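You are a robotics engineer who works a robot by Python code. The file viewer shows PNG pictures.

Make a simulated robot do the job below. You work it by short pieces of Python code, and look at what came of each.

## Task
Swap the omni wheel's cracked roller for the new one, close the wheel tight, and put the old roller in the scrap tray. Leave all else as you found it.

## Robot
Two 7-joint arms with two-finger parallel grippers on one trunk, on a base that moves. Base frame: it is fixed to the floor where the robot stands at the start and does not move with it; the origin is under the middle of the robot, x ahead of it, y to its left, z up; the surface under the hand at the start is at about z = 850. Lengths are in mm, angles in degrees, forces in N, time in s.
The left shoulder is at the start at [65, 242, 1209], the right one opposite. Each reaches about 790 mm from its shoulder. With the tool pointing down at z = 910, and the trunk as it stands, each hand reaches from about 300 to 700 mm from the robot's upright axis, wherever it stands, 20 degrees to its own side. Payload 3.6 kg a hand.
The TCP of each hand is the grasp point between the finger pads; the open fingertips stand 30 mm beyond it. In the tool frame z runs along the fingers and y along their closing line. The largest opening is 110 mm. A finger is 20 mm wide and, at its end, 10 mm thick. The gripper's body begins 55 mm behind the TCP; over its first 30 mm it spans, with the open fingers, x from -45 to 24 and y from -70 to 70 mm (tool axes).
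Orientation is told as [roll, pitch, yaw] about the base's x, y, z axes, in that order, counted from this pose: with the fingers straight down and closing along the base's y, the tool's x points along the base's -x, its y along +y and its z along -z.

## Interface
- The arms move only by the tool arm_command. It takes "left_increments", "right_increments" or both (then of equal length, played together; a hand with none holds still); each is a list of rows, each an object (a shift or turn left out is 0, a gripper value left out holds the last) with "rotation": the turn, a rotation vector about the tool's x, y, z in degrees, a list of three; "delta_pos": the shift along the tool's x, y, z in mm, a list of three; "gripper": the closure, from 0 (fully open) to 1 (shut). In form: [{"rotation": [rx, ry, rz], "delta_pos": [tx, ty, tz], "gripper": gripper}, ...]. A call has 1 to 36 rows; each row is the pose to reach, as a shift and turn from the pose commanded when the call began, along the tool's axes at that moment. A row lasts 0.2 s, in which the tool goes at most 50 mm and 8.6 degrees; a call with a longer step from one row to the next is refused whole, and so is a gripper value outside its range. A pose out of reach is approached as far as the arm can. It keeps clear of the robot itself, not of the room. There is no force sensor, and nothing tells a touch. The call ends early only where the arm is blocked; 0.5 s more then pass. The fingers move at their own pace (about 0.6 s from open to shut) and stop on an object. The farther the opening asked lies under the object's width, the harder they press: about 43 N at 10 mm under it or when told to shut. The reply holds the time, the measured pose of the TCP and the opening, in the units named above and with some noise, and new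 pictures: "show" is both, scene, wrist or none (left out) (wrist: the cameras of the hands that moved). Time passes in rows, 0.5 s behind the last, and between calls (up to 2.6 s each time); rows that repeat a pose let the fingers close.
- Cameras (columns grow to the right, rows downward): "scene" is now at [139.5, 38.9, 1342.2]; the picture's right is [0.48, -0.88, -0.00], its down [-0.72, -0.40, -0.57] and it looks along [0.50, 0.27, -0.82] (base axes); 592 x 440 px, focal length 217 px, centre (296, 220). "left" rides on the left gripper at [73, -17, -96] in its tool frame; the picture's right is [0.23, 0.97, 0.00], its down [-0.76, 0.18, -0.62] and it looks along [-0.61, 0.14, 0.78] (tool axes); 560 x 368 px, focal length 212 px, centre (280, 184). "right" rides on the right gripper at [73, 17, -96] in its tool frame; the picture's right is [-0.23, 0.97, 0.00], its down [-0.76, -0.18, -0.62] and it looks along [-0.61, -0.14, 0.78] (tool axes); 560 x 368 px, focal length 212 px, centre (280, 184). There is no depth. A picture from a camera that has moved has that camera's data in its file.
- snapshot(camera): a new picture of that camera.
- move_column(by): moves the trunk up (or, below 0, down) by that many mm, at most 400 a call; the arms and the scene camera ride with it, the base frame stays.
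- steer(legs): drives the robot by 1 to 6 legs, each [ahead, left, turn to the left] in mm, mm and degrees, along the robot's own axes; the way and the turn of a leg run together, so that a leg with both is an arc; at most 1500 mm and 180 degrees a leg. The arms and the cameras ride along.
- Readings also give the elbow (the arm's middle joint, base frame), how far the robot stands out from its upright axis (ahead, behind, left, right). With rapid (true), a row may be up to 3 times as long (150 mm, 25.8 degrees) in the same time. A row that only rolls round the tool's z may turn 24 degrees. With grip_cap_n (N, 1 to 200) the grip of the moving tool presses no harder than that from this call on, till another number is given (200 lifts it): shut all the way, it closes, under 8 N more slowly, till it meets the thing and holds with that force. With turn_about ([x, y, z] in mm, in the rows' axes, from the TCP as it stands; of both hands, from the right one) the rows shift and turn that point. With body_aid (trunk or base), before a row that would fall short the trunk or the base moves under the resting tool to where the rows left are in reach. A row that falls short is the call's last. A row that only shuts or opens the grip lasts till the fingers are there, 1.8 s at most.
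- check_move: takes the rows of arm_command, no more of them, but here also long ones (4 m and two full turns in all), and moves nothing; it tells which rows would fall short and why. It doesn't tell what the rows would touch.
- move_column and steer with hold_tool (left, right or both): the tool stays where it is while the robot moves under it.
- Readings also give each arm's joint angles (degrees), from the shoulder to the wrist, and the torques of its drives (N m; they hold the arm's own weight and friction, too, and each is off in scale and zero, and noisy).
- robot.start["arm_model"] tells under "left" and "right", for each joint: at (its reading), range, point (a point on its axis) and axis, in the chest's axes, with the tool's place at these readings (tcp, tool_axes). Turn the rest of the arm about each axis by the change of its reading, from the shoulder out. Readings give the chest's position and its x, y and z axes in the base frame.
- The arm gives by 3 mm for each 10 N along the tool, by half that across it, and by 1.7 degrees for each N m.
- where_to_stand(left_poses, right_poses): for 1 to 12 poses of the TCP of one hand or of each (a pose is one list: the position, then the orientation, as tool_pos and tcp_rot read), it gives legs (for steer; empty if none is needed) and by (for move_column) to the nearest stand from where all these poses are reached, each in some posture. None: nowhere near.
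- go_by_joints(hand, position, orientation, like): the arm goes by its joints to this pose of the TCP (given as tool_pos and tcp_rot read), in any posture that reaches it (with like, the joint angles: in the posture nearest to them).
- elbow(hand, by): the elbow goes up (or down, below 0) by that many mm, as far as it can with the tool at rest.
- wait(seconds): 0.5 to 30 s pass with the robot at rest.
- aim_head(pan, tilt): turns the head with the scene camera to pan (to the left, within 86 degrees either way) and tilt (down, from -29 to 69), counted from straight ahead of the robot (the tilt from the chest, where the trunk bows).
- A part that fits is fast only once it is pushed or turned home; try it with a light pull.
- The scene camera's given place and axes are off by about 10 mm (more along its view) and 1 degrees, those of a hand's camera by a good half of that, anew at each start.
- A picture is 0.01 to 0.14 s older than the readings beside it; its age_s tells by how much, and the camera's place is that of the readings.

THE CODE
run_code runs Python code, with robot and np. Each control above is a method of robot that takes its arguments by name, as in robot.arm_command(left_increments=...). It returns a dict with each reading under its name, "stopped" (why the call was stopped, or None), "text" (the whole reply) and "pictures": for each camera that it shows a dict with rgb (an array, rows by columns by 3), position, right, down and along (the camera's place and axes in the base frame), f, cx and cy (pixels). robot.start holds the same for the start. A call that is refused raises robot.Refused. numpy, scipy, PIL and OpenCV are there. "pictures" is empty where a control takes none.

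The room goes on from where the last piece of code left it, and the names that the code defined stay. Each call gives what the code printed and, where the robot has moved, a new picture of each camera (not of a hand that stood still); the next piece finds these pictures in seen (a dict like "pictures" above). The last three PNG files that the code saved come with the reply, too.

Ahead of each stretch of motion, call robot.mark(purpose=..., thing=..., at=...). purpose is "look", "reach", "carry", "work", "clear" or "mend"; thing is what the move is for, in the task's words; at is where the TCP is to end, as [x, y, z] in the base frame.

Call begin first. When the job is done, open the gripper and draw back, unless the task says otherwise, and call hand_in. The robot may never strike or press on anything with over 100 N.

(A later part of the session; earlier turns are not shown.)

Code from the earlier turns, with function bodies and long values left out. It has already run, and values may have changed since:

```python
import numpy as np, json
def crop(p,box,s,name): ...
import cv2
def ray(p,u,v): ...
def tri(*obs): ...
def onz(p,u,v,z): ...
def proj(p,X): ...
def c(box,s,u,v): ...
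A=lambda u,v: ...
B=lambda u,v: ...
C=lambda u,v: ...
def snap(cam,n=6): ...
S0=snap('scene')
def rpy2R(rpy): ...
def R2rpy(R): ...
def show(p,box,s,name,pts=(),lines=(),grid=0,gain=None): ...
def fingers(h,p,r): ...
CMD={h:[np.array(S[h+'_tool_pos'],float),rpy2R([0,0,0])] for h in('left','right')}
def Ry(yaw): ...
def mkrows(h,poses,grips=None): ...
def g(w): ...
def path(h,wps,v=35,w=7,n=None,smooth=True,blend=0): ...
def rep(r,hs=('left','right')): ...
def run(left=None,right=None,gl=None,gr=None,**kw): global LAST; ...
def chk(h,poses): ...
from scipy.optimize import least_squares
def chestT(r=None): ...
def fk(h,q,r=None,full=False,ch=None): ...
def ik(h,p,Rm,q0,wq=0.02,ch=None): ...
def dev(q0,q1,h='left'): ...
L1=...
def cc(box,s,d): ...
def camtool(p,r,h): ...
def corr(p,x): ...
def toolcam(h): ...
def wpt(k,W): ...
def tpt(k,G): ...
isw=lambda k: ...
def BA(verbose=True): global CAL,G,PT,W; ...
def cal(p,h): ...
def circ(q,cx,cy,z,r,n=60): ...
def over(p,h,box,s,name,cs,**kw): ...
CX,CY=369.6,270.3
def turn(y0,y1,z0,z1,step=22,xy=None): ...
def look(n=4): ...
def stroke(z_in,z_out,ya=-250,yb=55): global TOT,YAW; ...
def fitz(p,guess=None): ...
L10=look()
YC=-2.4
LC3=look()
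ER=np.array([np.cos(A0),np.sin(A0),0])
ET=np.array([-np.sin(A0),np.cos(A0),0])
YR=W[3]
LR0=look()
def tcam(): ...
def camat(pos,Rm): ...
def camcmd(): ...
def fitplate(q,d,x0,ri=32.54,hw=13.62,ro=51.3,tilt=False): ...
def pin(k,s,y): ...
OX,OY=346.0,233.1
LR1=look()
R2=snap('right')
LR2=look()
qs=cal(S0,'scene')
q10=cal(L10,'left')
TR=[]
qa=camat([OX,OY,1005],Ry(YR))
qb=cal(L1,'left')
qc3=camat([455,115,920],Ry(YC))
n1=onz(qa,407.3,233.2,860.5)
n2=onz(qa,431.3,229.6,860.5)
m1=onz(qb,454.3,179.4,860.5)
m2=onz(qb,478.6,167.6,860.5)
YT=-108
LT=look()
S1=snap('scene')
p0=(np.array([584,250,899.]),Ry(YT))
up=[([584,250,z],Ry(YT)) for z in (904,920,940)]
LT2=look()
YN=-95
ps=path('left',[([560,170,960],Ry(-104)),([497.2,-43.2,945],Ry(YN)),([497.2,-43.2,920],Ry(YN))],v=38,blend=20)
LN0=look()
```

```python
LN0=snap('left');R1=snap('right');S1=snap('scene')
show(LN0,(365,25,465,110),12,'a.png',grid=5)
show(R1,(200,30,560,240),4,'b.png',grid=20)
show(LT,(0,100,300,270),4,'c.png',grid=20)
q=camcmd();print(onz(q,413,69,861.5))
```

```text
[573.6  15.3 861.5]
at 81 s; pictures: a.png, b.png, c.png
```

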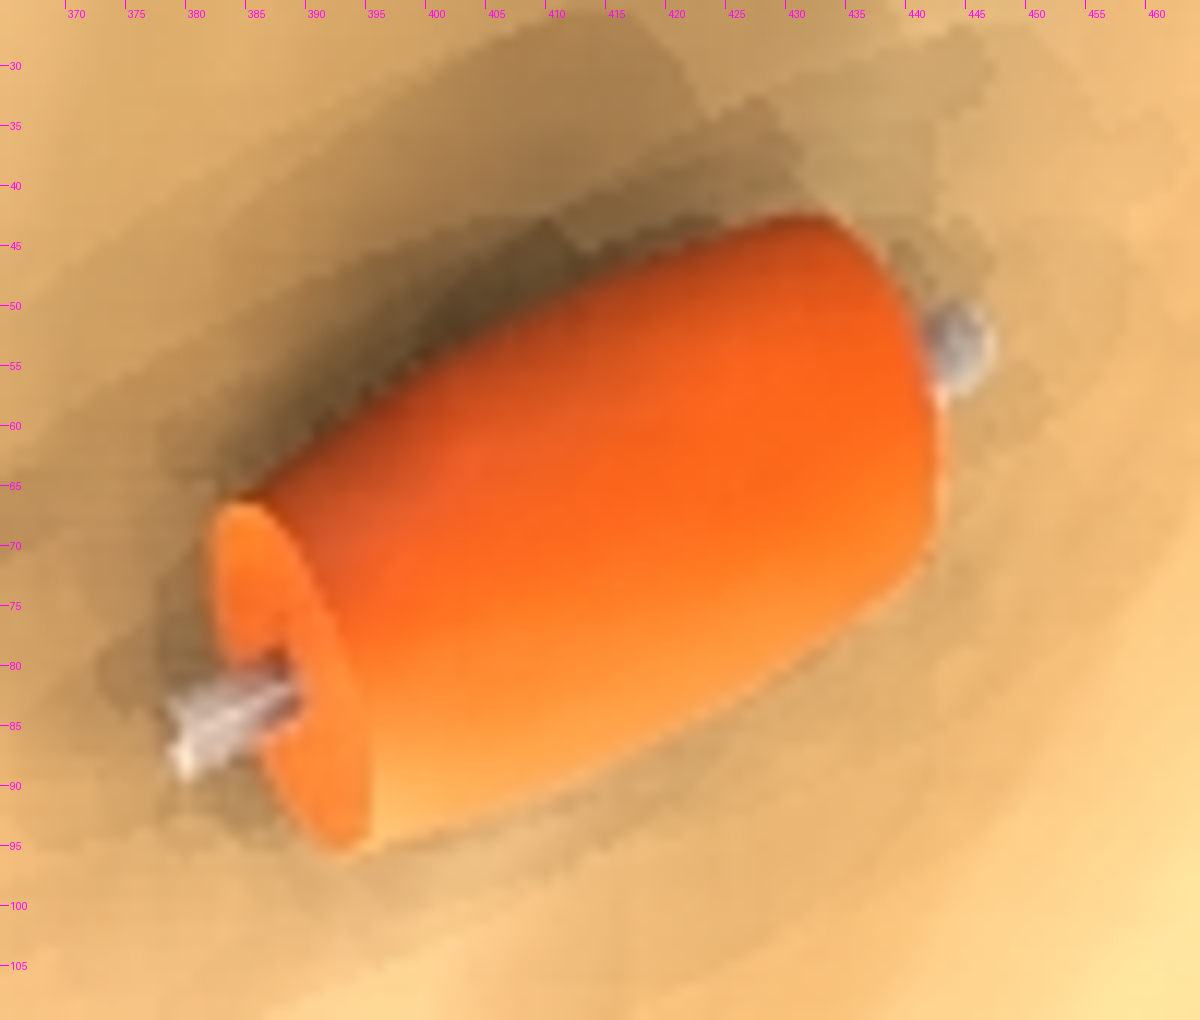

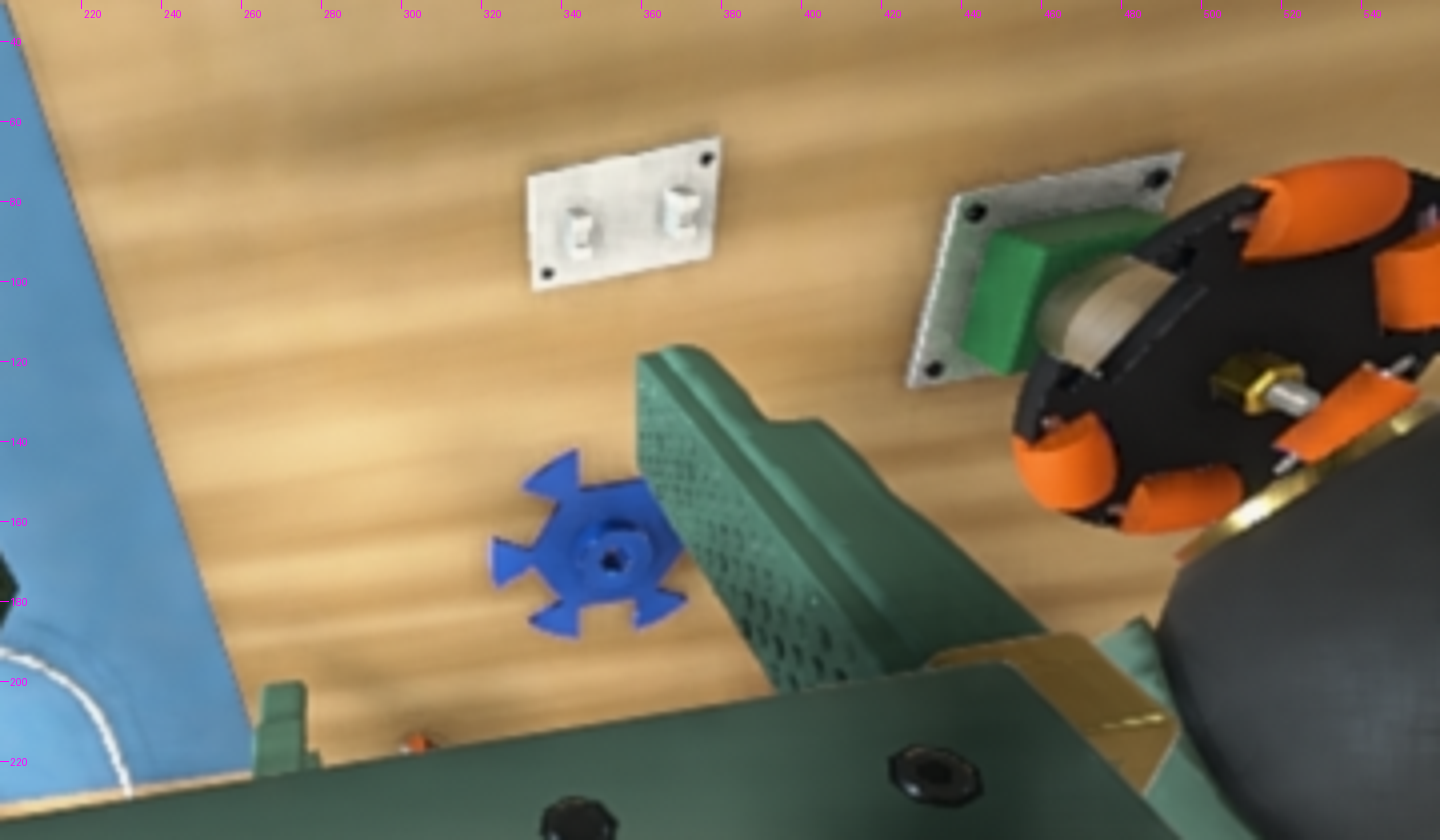

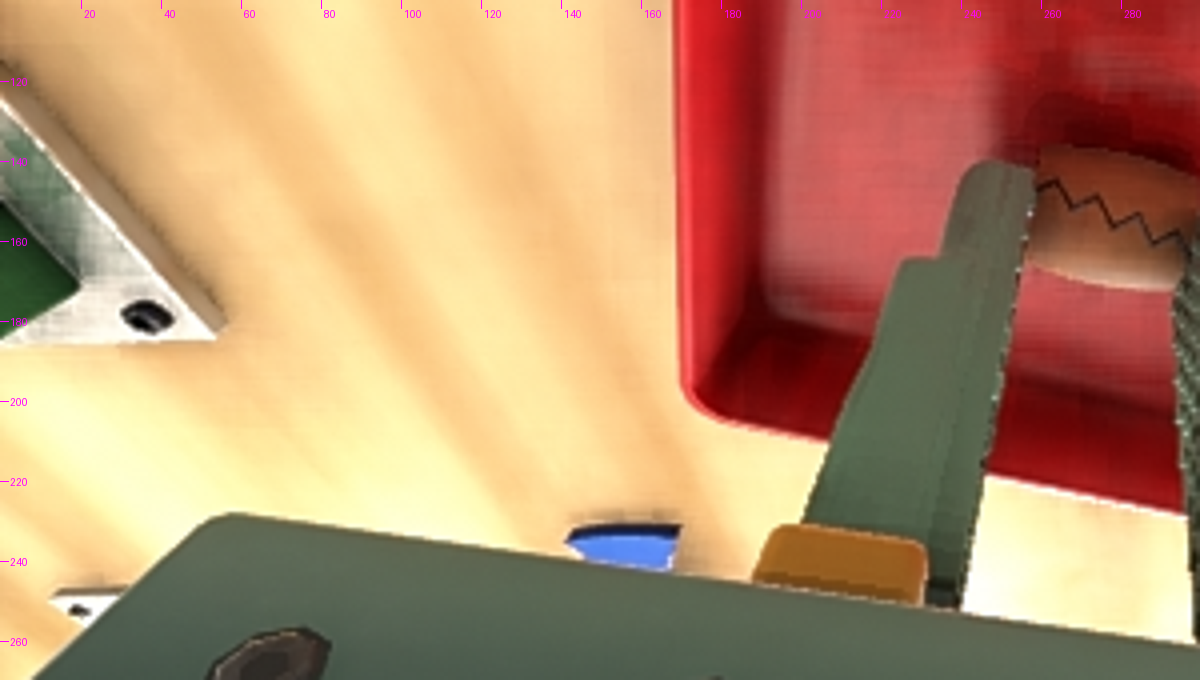

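```python
a=onz(q,379.3,86.3,861.5);b=onz(q,446,53,861.5);fc=onz(q,388.7,81,861.5)
hd=np.degrees(np.arctan2(*(b-a)[1::-1]));u=(b-a)/np.linalg.norm(b-a);print(a,b,fc,np.linalg.norm(b-a),hd,(a+b)/2,fc+12.7*u)
NW=fc+12.7*u;YN=hd-90
robot.mark(purpose='reach',thing='new roller',at=[NW[0],NW[1],894])
ps=path('left',[([NW[0],NW[1],920],Ry(YN))],v=30)
chk('left',ps+[([NW[0],NW[1],893],Ry(YN))])
r=run(left=ps)
LN1=look()
show(LN1,(230,100,330,180),12,'a.png',grid=5)
```

```text
[557.5   3.  861.5] [588.4  25.9 861.5] [562.    6.9 861.5] 38.412998215975875 36.448733393042794 [572.9  14.5 861.5] [572.2  14.4 861.5]
every row is in reach
left pos [572.3, 14.7, 920.1] rot [0.2, 0.1, -53.5] w 35.9 | cmd [572.2  14.4 920. ] [  0.    0.  -53.6]
   q [75.0, -1.0, -65.6, 52.5, 95.9, -116.0, 32.5] tq [12.38, -1.41, 4.47, 4.74, -0.05, -0.06, 0.07] elb [360.8, 209.2, 1104.1]
t 82.8 stopped None chest [46.2, -0.2, 1213.2]
cam-implied tcp [571.6  15.6 919.8]
at 83 s; pictures: scene, left, a.png
```

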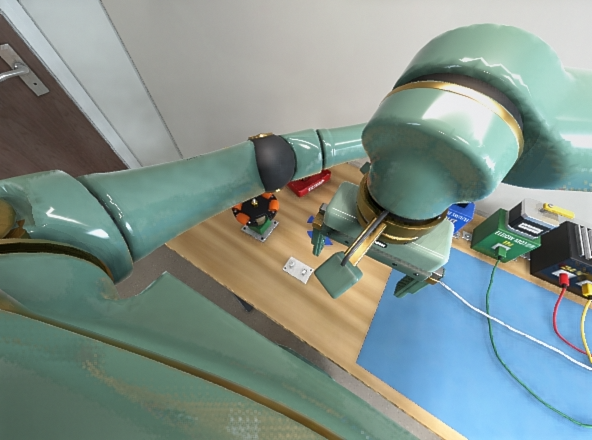

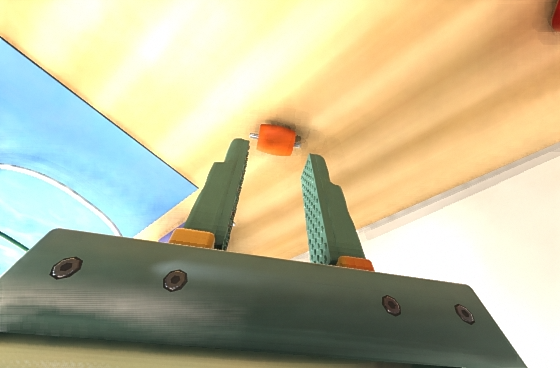

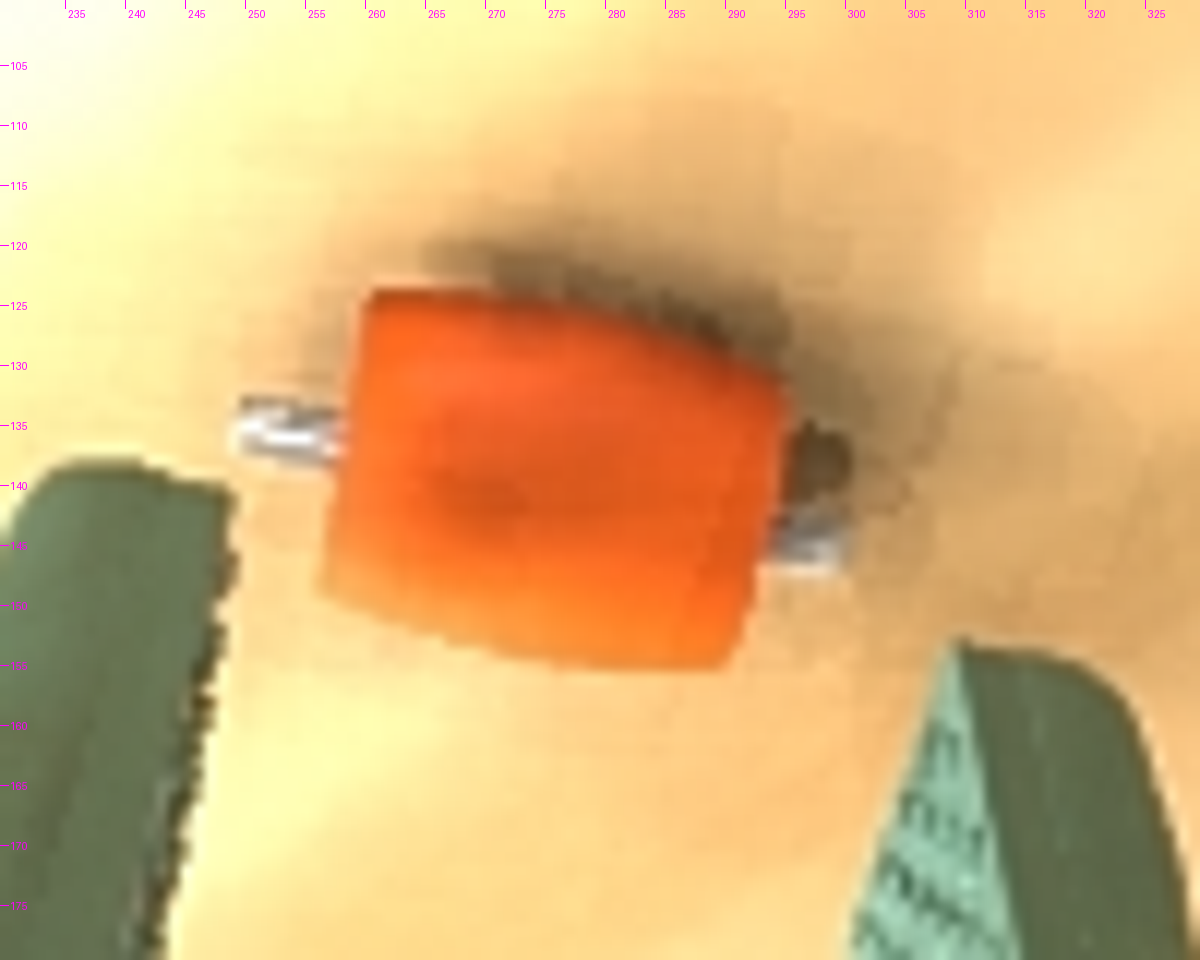

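```python
q1=camcmd()
a,e=tri((q,379.3,86.3),(q1,249.4,135.0));b,e2=tri((q,446.5,52.8),(q1,300.3,145.4));print(a,e,b,e2,np.linalg.norm(a-b))
fc,e=tri((q,388.7,81),(q1,258.2,136.6));print(fc,e)
# barrel silhouette fit
def barrel(C,hd,tilt=0,R=10.3,Re=8.7,hl=12.6):
    u=np.array([np.cos(np.radians(hd))*np.cos(np.radians(tilt)),np.sin(np.radians(hd))*np.cos(np.radians(tilt)),np.sin(np.radians(tilt))])
    v=np.cross([0,0,1],u);v/=np.linalg.norm(v);w=np.cross(u,v)
    s=np.linspace(-1,1,11)[:,None,None];t=np.linspace(0,2*np.pi,72)[None,:,None]
    return (C+u*s*hl+(R-(R-Re)*s**2)*(v*np.cos(t)+w*np.sin(t))).reshape(-1,3)
from scipy.spatial import ConvexHull
def sil(q,P):
    uv=proj(q,P);h=ConvexHull(uv);return uv[np.r_[h.vertices,h.vertices[0]]],h.equations
def edgepts(p,box,thr=None):
    sub=p['rgb'][box[1]:box[3],box[0]:box[2]].astype(np.float32)
    big=cv2.resize(sub,None,fx=6,fy=6,interpolation=cv2.INTER_CUBIC)
    m=(big[...,0]-big[...,1])/(big[...,0]+1)
    mk=(m>(thr or .33)).astype(np.uint8)
    cs,_=cv2.findContours(mk,cv2.RETR_EXTERNAL,cv2.CHAIN_APPROX_NONE);cn=max(cs,key=cv2.contourArea)[:,0,:]
    return (cn[::6]+.5)/6-.5+np.array(box[:2])
e0=edgepts(LN0,(365,25,465,110),.3);e1=edgepts(LN1,(230,100,330,180),.3)
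def res(x):
    P=barrel(x[:3],x[3],x[4],x[5],x[6],x[7]);o=[]
    for qq,ee in((q,e0),(q1,e1)):
        _,eq=sil(qq,P);o.append((ee@eq[:,:2].T+eq[:,2]).max(1))
    return np.concatenate(o)
s=least_squares(res,[572,14,861.5,36.4,0,10.3,8.7,12.6],loss='cauchy',f_scale=.4,diff_step=None,x_scale=1);print(np.round(s.x,2).tolist(),np.median(np.abs(s.fun)))
BR=s.x;P=barrel(BR[:3],*BR[3:])
show(LN1,(230,100,330,180),10,'a.png',grid=5,lines=[sil(q1,P)[0]],pts=e1)
show(LN0,(365,25,465,110),10,'b.png',grid=5,lines=[sil(q,P)[0]],pts=e0)
qo=camat([OX,OY,1005],Ry(YR))
show(LR2,(230,110,330,190),10,'c.png',grid=5,gain=.6,lines=[sil(qo,barrel(np.array([OX,OY,972.3]),YR+90,0,*BR[5:]))[0]])
```

```text
[554.5   4.2 868.2] [0.1, 0.1] [585.4  26.1 866.3] [0.0, 0.0] 37.93944675918386
[559.8   7.4 866.4] [0.3, 0.3]
[570.29, 14.91, 864.62, 35.54, 0.95, 11.02, 9.24, 13.15] 0.3325961004240554
at 83 s; pictures: a.png, b.png, c.png
```

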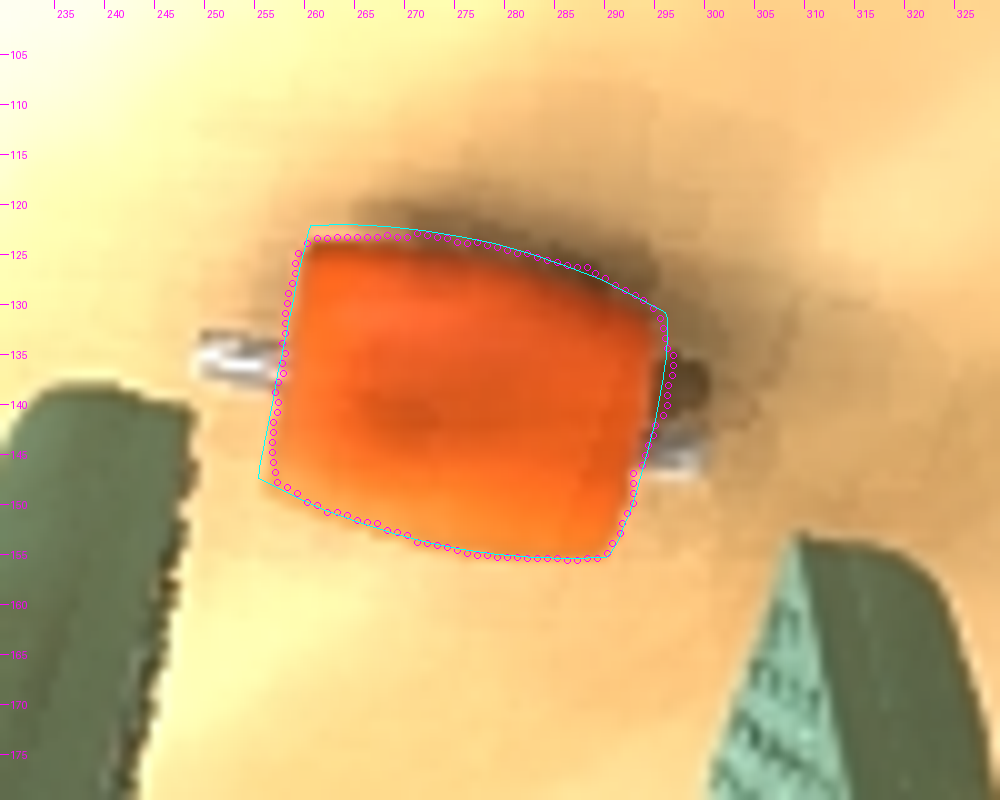

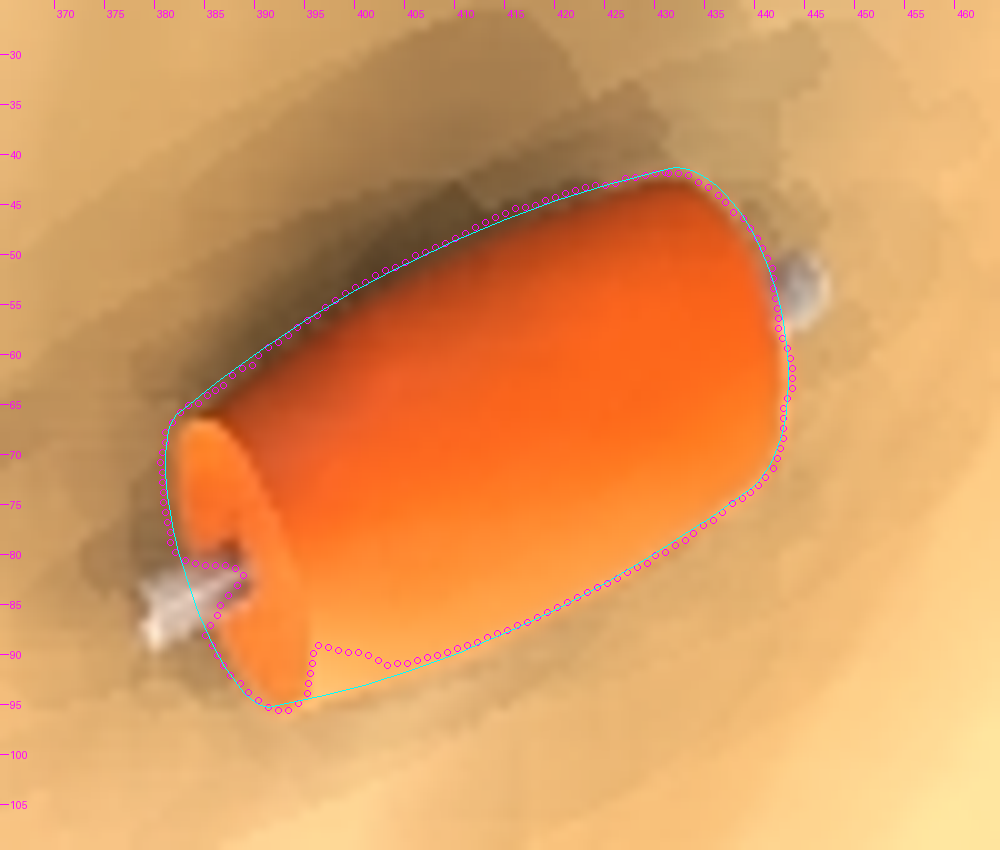

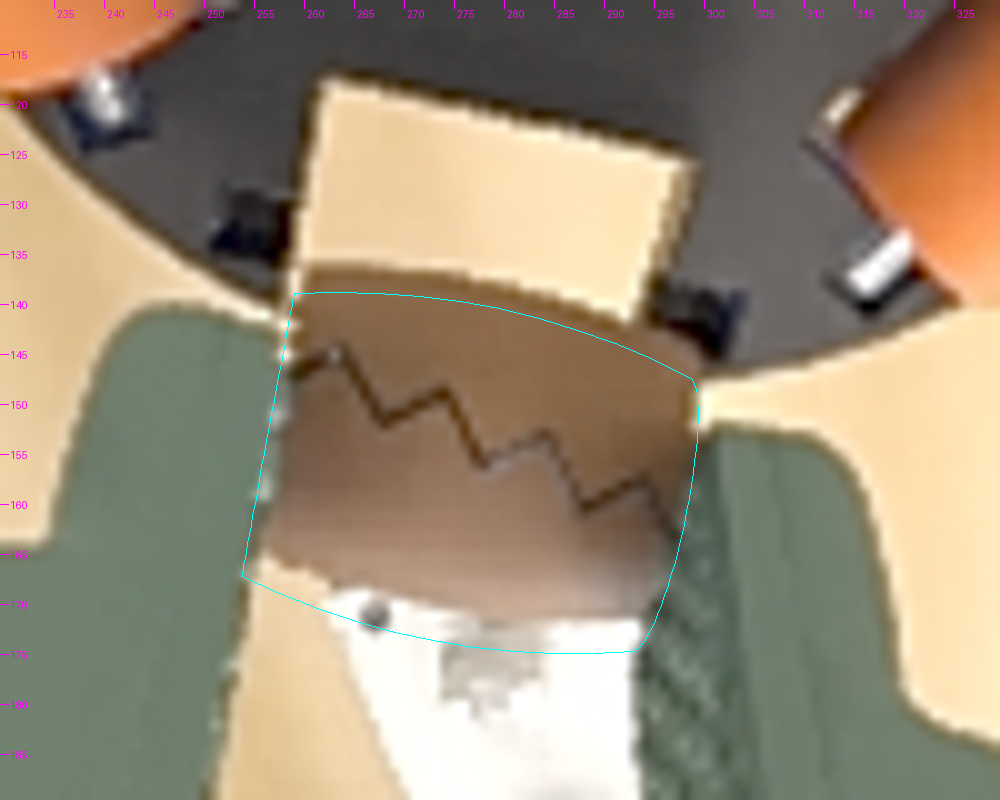

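```python
d1=cc((210,50),7,{'i0-':(345,595),'i0+':(657,672),'i1-':(735,652),'i1+':(1003,415),'i5+':(280,545),'i5-':(130,198),'i4+':(137,95),'i2-':(1047,324)})
qq=camat([OX,OY,975],Ry(YR));print('LR1',fitplate(qq,d1,[CX,CY,944,YR]))
d2=cc((210,50),7,{'i0-':(365,472),'i0+':(630,533),'i1-':(705,515),'i1+':(920,305),'i5+':(307,420),'i5-':(195,125),'i2-':(953,225)})
qq2=camat([OX,OY,1005],Ry(YR));print('LR2',fitplate(qq2,d2,[CX,CY,944,YR]))
q0_=camat([OX,OY,1000],Ry(YR))
sh=dict(R=10.6,Re=9.0,hl=12.6)
show(LR0,(230,100,330,180),10,'a.png',grid=5,gain=.5,lines=[sil(q0_,barrel(np.array([OX,OY,942.3]),YR+90,0,**sh))[0]])
show(LR1,(230,110,330,190),10,'b.png',grid=5,gain=.5,lines=[sil(qq,barrel(np.array([OX,OY,942.3]),YR+90,0,**sh))[0]])
qr=cal(R1,'right');R2c=cal(R2,'right')
show(R2,(450,75,530,145),12,'c.png',grid=5,gain=.6,lines=[sil(R2c,barrel(np.array([OX,OY,942.3]),YR+90,0,**sh))[0]])
```

```text
LR1 (array([ 370.2,  270.2,  942. , -122.5]), np.float64(1.2873715513835364))
LR2 (array([ 370.4,  270.7,  941.9, -122.9]), np.float64(0.6808625488111549))
at 83 s; pictures: a.png, b.png, c.png
```

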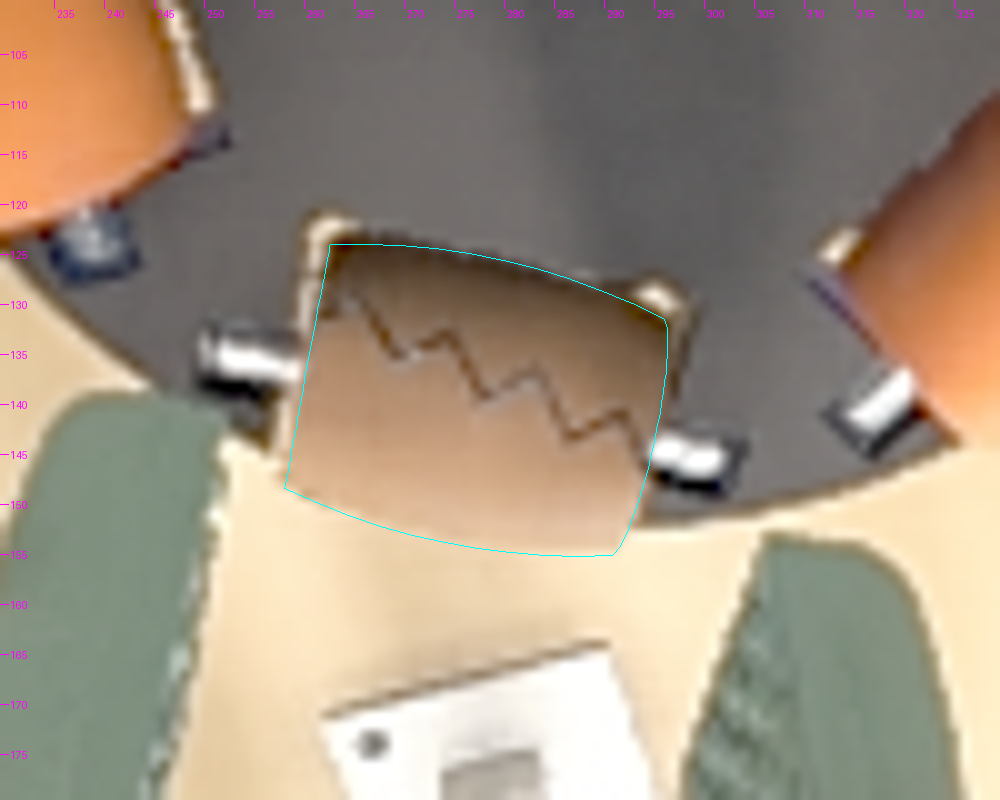

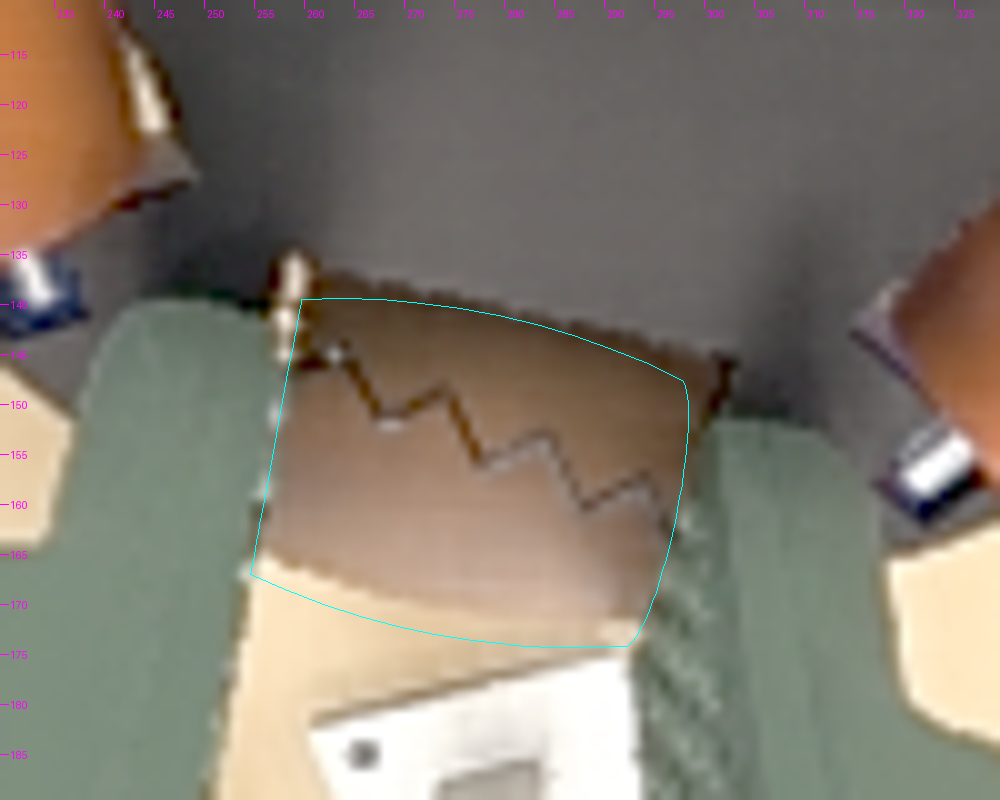

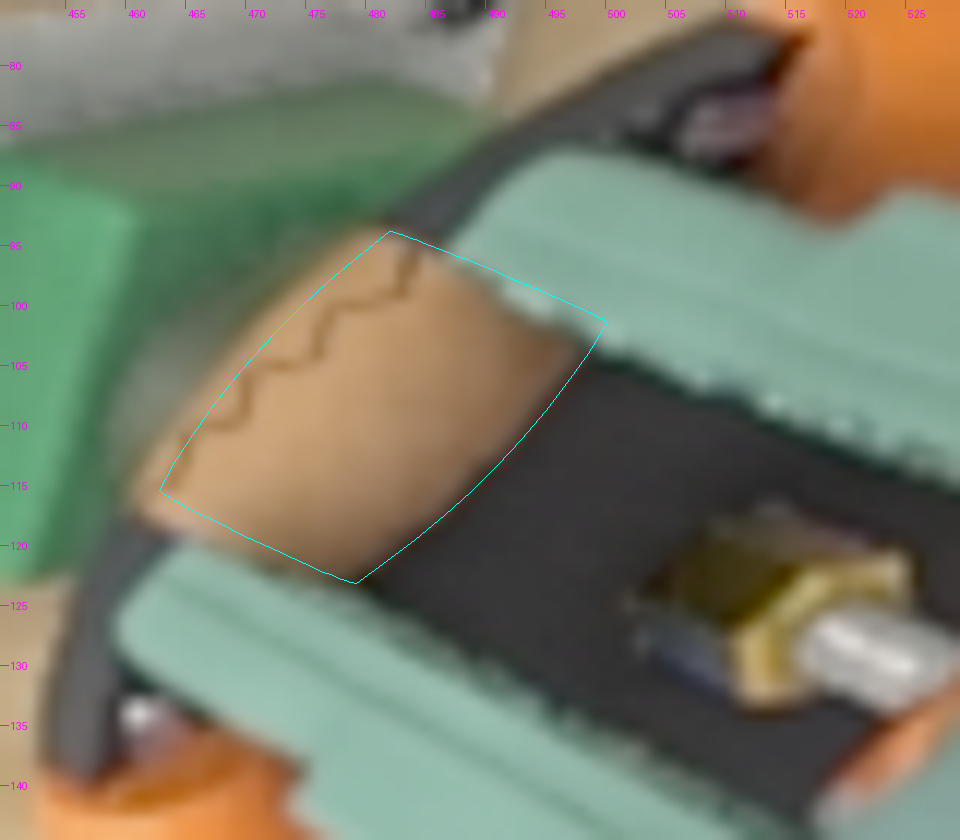

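```python
a=onz(q1,249.4,135.0,862.8);b=onz(q1,300.3,145.4,862.8);NW=(a+b)/2;hd=np.degrees(np.arctan2(*(b-a)[1::-1]));print(NW,hd,onz(q1,276.2,139.4,862.8))
NW=(NW+onz(q1,276.2,139.4,862.8))/2;YN=hd-90
ps=path('left',[([NW[0],NW[1],896.5],Ry(YN))],v=9)
r=run(left=ps+[ps[-1]],gl=[g(34)]*(len(ps)+1))
LN2=look()
qq=camcmd()
show(LN2,(230,110,330,190),10,'a.png',grid=5,lines=[sil(qq,barrel(np.array([NW[0],NW[1],862.8]),YN+90,0,**sh))[0]])
```

```text
[571.5  13.4 862.8] 36.93959089900899 [571.5  14.5 862.8]
left pos [571.4, 13.3, 895.3] rot [0.1, 0.3, -53.0] w 34.1 | cmd [571.5  13.9 896.5] [  0.    0.  -53.1]
   q [73.2, -2.2, -66.1, 49.4, 92.5, -112.1, 29.6] tq [12.51, -2.17, 4.29, 4.24, -0.07, 0.0, -0.03] elb [354.1, 203.0, 1095.6]
t 84.2 stopped None chest [46.2, -0.2, 1213.2]
cam-implied tcp [572.2  13.9 895.7]
at 84 s; pictures: scene, left, a.png
```

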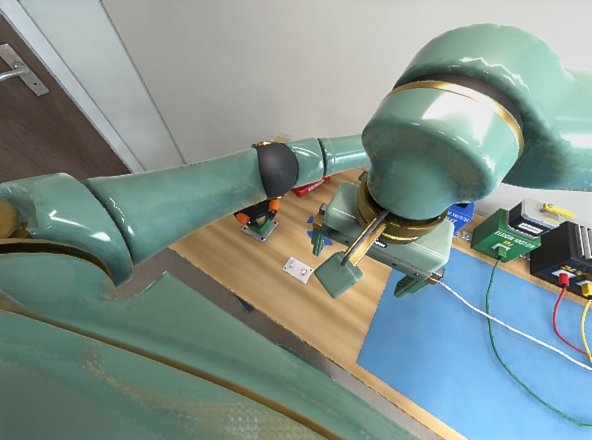

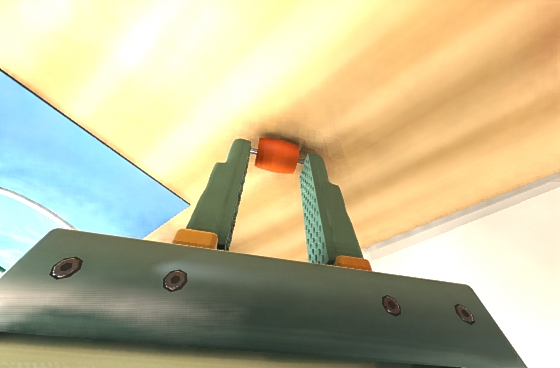

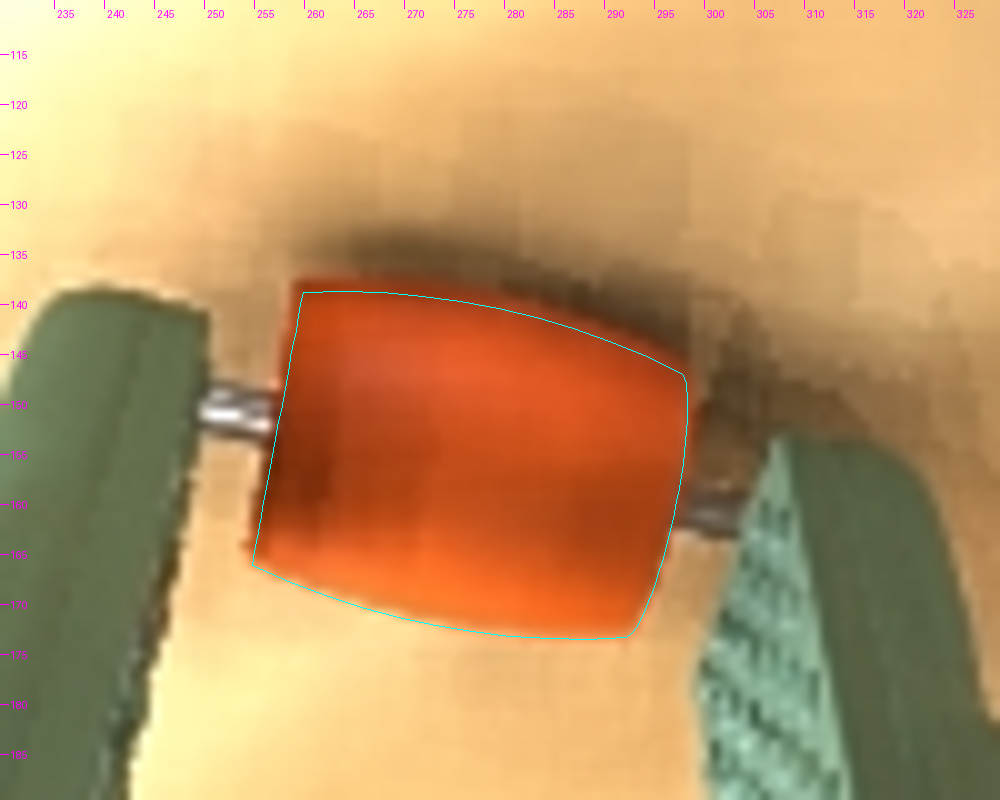

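```python
p0=(CMD['left'][0],CMD['left'][1])
r=run(left=[p0,p0],gl=[1,1],grip_cap_n=25)
LN3=look()
if 23.5<r['left_grip_width']<27:
    robot.mark(purpose='carry',thing='new roller, into the empty slot',at=[OX,OY,974])
    ps=[([NW[0],NW[1],z],Ry(YN)) for z in (900,)]
    keep=list(CMD['left']);CMD['left']=[np.array(ps[-1][0]),ps[-1][1]]
    ps+=path('left',[([NW[0]-5,NW[1]+5,945],Ry(YN-4)),([450,130,1022],Ry(-92)),([OX,OY,1018],Ry(YR)),([OX,OY,1000],Ry(YR))],v=33,w=8,blend=18)
    CMD['left']=keep
    r=run(left=ps)
    LN4=look()
    show(LN4,(210,50,370,200),7,'b.png',grid=10,gain=.6)
    R3=snap('right');show(R3,(440,55,560,175),9,'c.png',grid=10,gain=0.6)
show(LN3,(230,110,330,190),10,'a.png',grid=5,lines=[sil(qq,barrel(np.array([NW[0],NW[1],862.8]),YN+90,0,**sh))[0]])
```

```text
left pos [570.9, 13.0, 895.7] rot [0.0, -0.1, -53.1] w 24.9 | cmd [571.5  13.9 896.5] [  0.    0.  -53.1]
   q [73.0, -1.8, -66.0, 50.2, 92.5, -111.9, 29.7] tq [12.3, -2.33, 4.05, 3.96, 0.01, -0.05, 0.06] elb [353.6, 205.8, 1092.9]
t 85.4 stopped None chest [46.3, -0.2, 1213.2]
cam-implied tcp [571.1  13.6 895.9]
left pos [345.6, 233.2, 1000.9] rot [0.0, -0.2, -122.3] w 24.9 | cmd [ 346.   233.1 1000. ] [   0.     0.  -122.4]
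   q [62.2, 56.3, -54.3, 135.7, 131.6, -136.0, 0.8] tq [6.86, 2.21, 5.24, 1.66, -0.05, -0.17, 0.05] elb [233.3, 488.6, 1112.7]
t 88.9 stopped None chest [45.9, 0.7, 1210.8]
cam-implied tcp [ 346.1  234.1 1000.4]
at 89 s; pictures: scene, left, b.png, c.png, a.png
```

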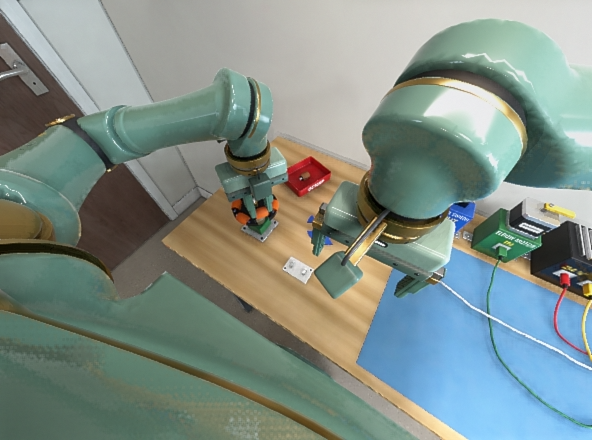

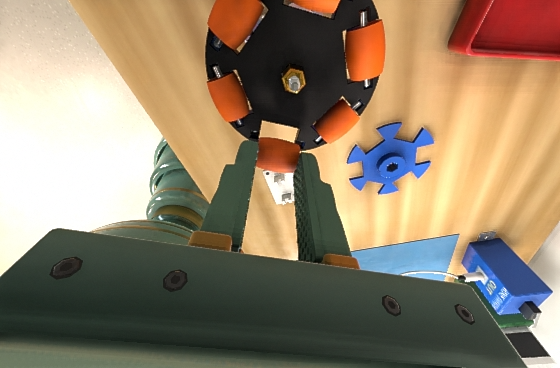

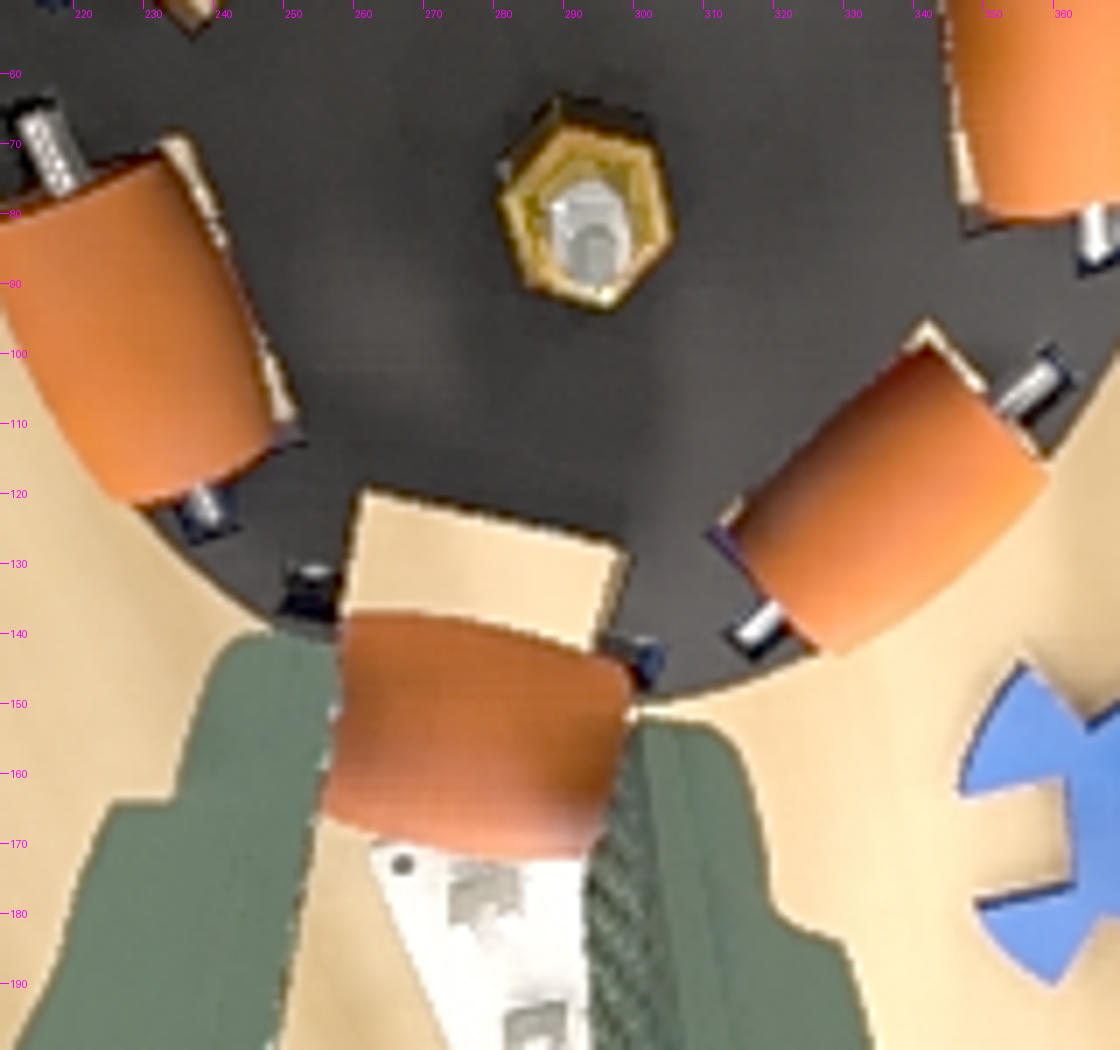

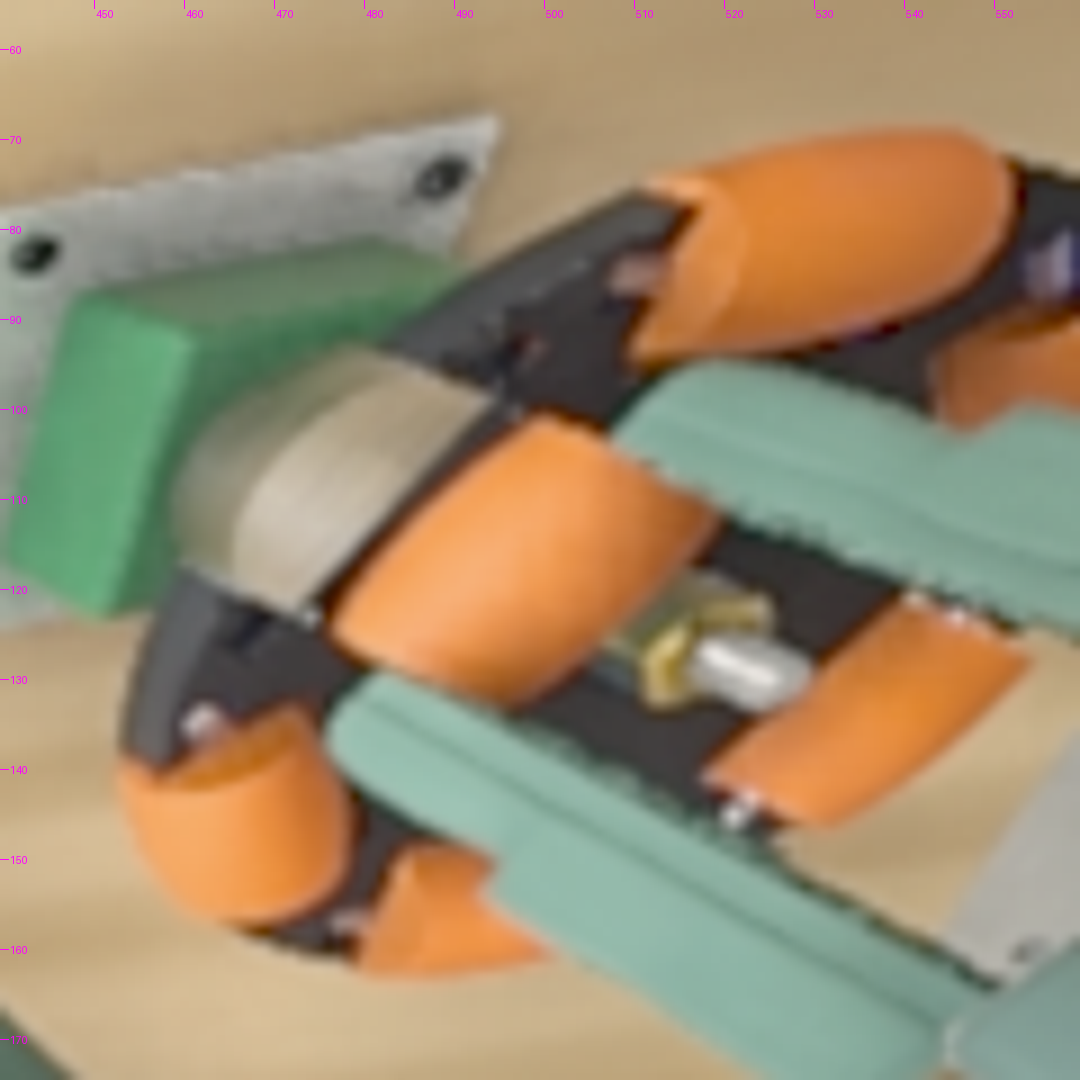

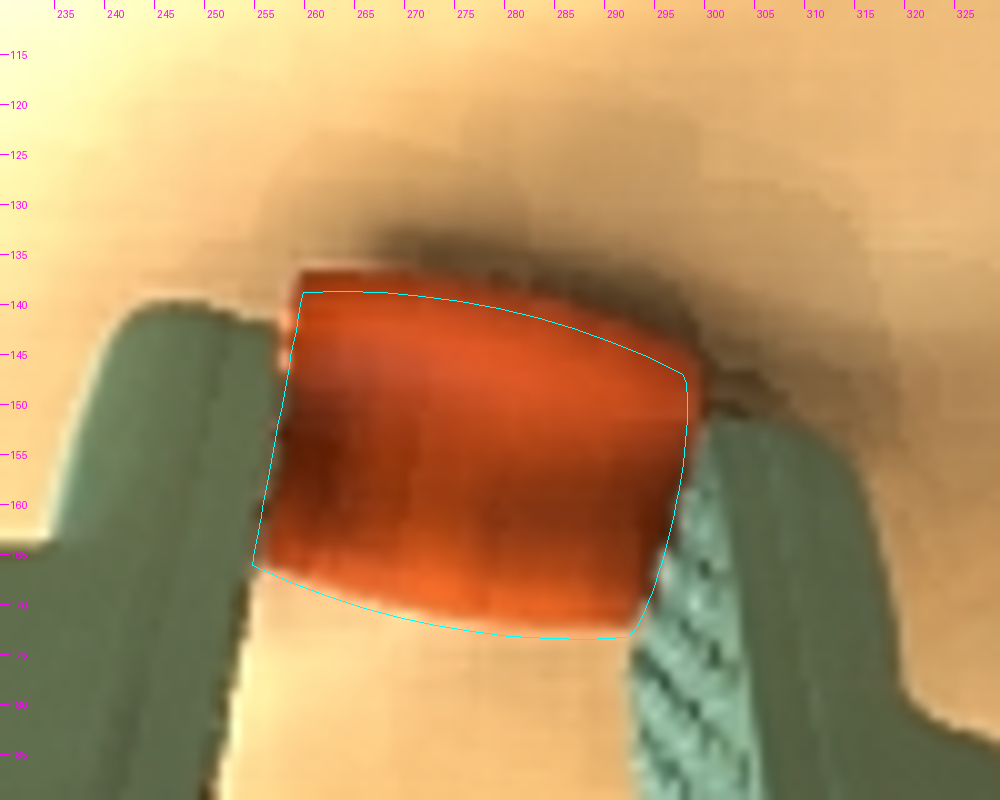

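```python
def gray(p): 
    a=p['rgb'].astype(np.float32);return np.log(a[...,0]+20)
def track(pa,pb,pts,h=8,s=5):
    A_,B_=gray(pa),gray(pb);out=[]
    for u,v in pts:
        u,v=int(round(u)),int(round(v))
        T=cv2.resize(A_[v-h:v+h+1,u-h:u+h+1],None,fx=6,fy=6,interpolation=cv2.INTER_CUBIC)
        I=cv2.resize(B_[v-h-s:v+h+s+1,u-h-s:u+h+s+1],None,fx=6,fy=6,interpolation=cv2.INTER_CUBIC)
        m=cv2.matchTemplate(I,T,cv2.TM_CCOEFF_NORMED);_,mx,_,loc=cv2.minMaxLoc(m)
        out.append((u,v,loc[0]/6-s,loc[1]/6-s,mx))
    return np.array(out)
pts=[(293,82),(235,72),(250,112),(226,121),(342,99),(326,142),(342,33),(348,83),(237,54),(266,16),(210,30)]
t=track(LR0,LN4,pts);print(np.round(t,2).tolist())
qq=camat([OX,OY,1000],Ry(YR))
Xs=np.array([onz(qq,u,v,956 if i==0 else 943) for i,(u,v) in enumerate(t[:,:2])])
f=lambda x:(proj(camat(np.array([OX,OY,1000])+x[:3],Ry(YR+x[3])),Xs)-t[:,:2]-t[:,2:4]).ravel()
s=least_squares(f,np.zeros(4),loss='soft_l1',f_scale=.3);print(np.round(s.x,2).tolist(),'radial',s.x[:3]@ER,'tang',s.x[:3]@ET)
```

```text
[[293.0, 82.0, 0.33, -1.5, 0.8], [235.0, 72.0, 0.33, -1.33, 0.97], [250.0, 112.0, 0.67, -1.0, 0.98], [226.0, 121.0, 0.5, -1.17, 0.99], [342.0, 99.0, 0.67, -1.5, 0.92], [326.0, 142.0, 0.5, -1.33, 0.99], [342.0, 33.0, 0.5, -1.83, 0.98], [348.0, 83.0, 0.5, -1.33, 0.99], [237.0, 54.0, 0.67, -1.17, 0.97], [266.0, 16.0, 0.33, -1.33, 0.98], [210.0, 30.0, 0.67, -1.17, 0.99]]
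[-0.61, -0.44, 0.63, -0.16] radial 0.6993903142229455 tang -0.27885320403227787
at 89 s; pictures: none, as the robot has not moved
```

```python
TX,TY=346.3,233.5
ps=[([TX,TY,z],Ry(YR)) for z in (996,990,985,981,978,975.5,973.5)]
r=run(left=ps)
LN5=look()
t=track(LR1,LN5,[(297,92),(227,80),(248,126),(218,136),(352,111),(335,159),(360,92),(229,61)]);print(np.round(t,2).tolist())
show(LN5,(210,50,370,200),7,'b.png',grid=10,gain=.6)
R3=snap('right');show(R3,(450,75,530,145),12,'c.png',grid=5,gain=.6,lines=[sil(R2c,barrel(np.array([OX,OY,942.3]),YR+90,0,**sh))[0]])
```

```text
left pos [346.8, 233.0, 974.1] rot [0.0, -0.2, -122.3] w 24.9 | cmd [346.3 233.5 973.5] [   0.     0.  -122.4]
   q [55.9, 55.7, -53.1, 135.0, 124.5, -134.0, -2.8] tq [6.86, 3.27, 5.16, 2.13, -0.09, -0.21, 0.03] elb [223.3, 488.3, 1091.3]
t 90.5 stopped None chest [45.9, 0.5, 1210.8]
cam-implied tcp [345.4 233.9 973.4]
[[297.0, 92.0, -1.0, 2.0, 0.85], [227.0, 80.0, -1.67, 1.0, 0.91], [248.0, 126.0, -1.17, 1.33, 0.96], [218.0, 136.0, -1.83, 1.17, 0.99], [352.0, 111.0, -1.67, 1.5, 0.83], [335.0, 159.0, -1.17, 0.5, 1.0], [360.0, 92.0, -0.33, 1.83, 0.98], [229.0, 61.0, -1.33, 2.0, 0.98]]
at 91 s; pictures: scene, left, b.png, c.png
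```

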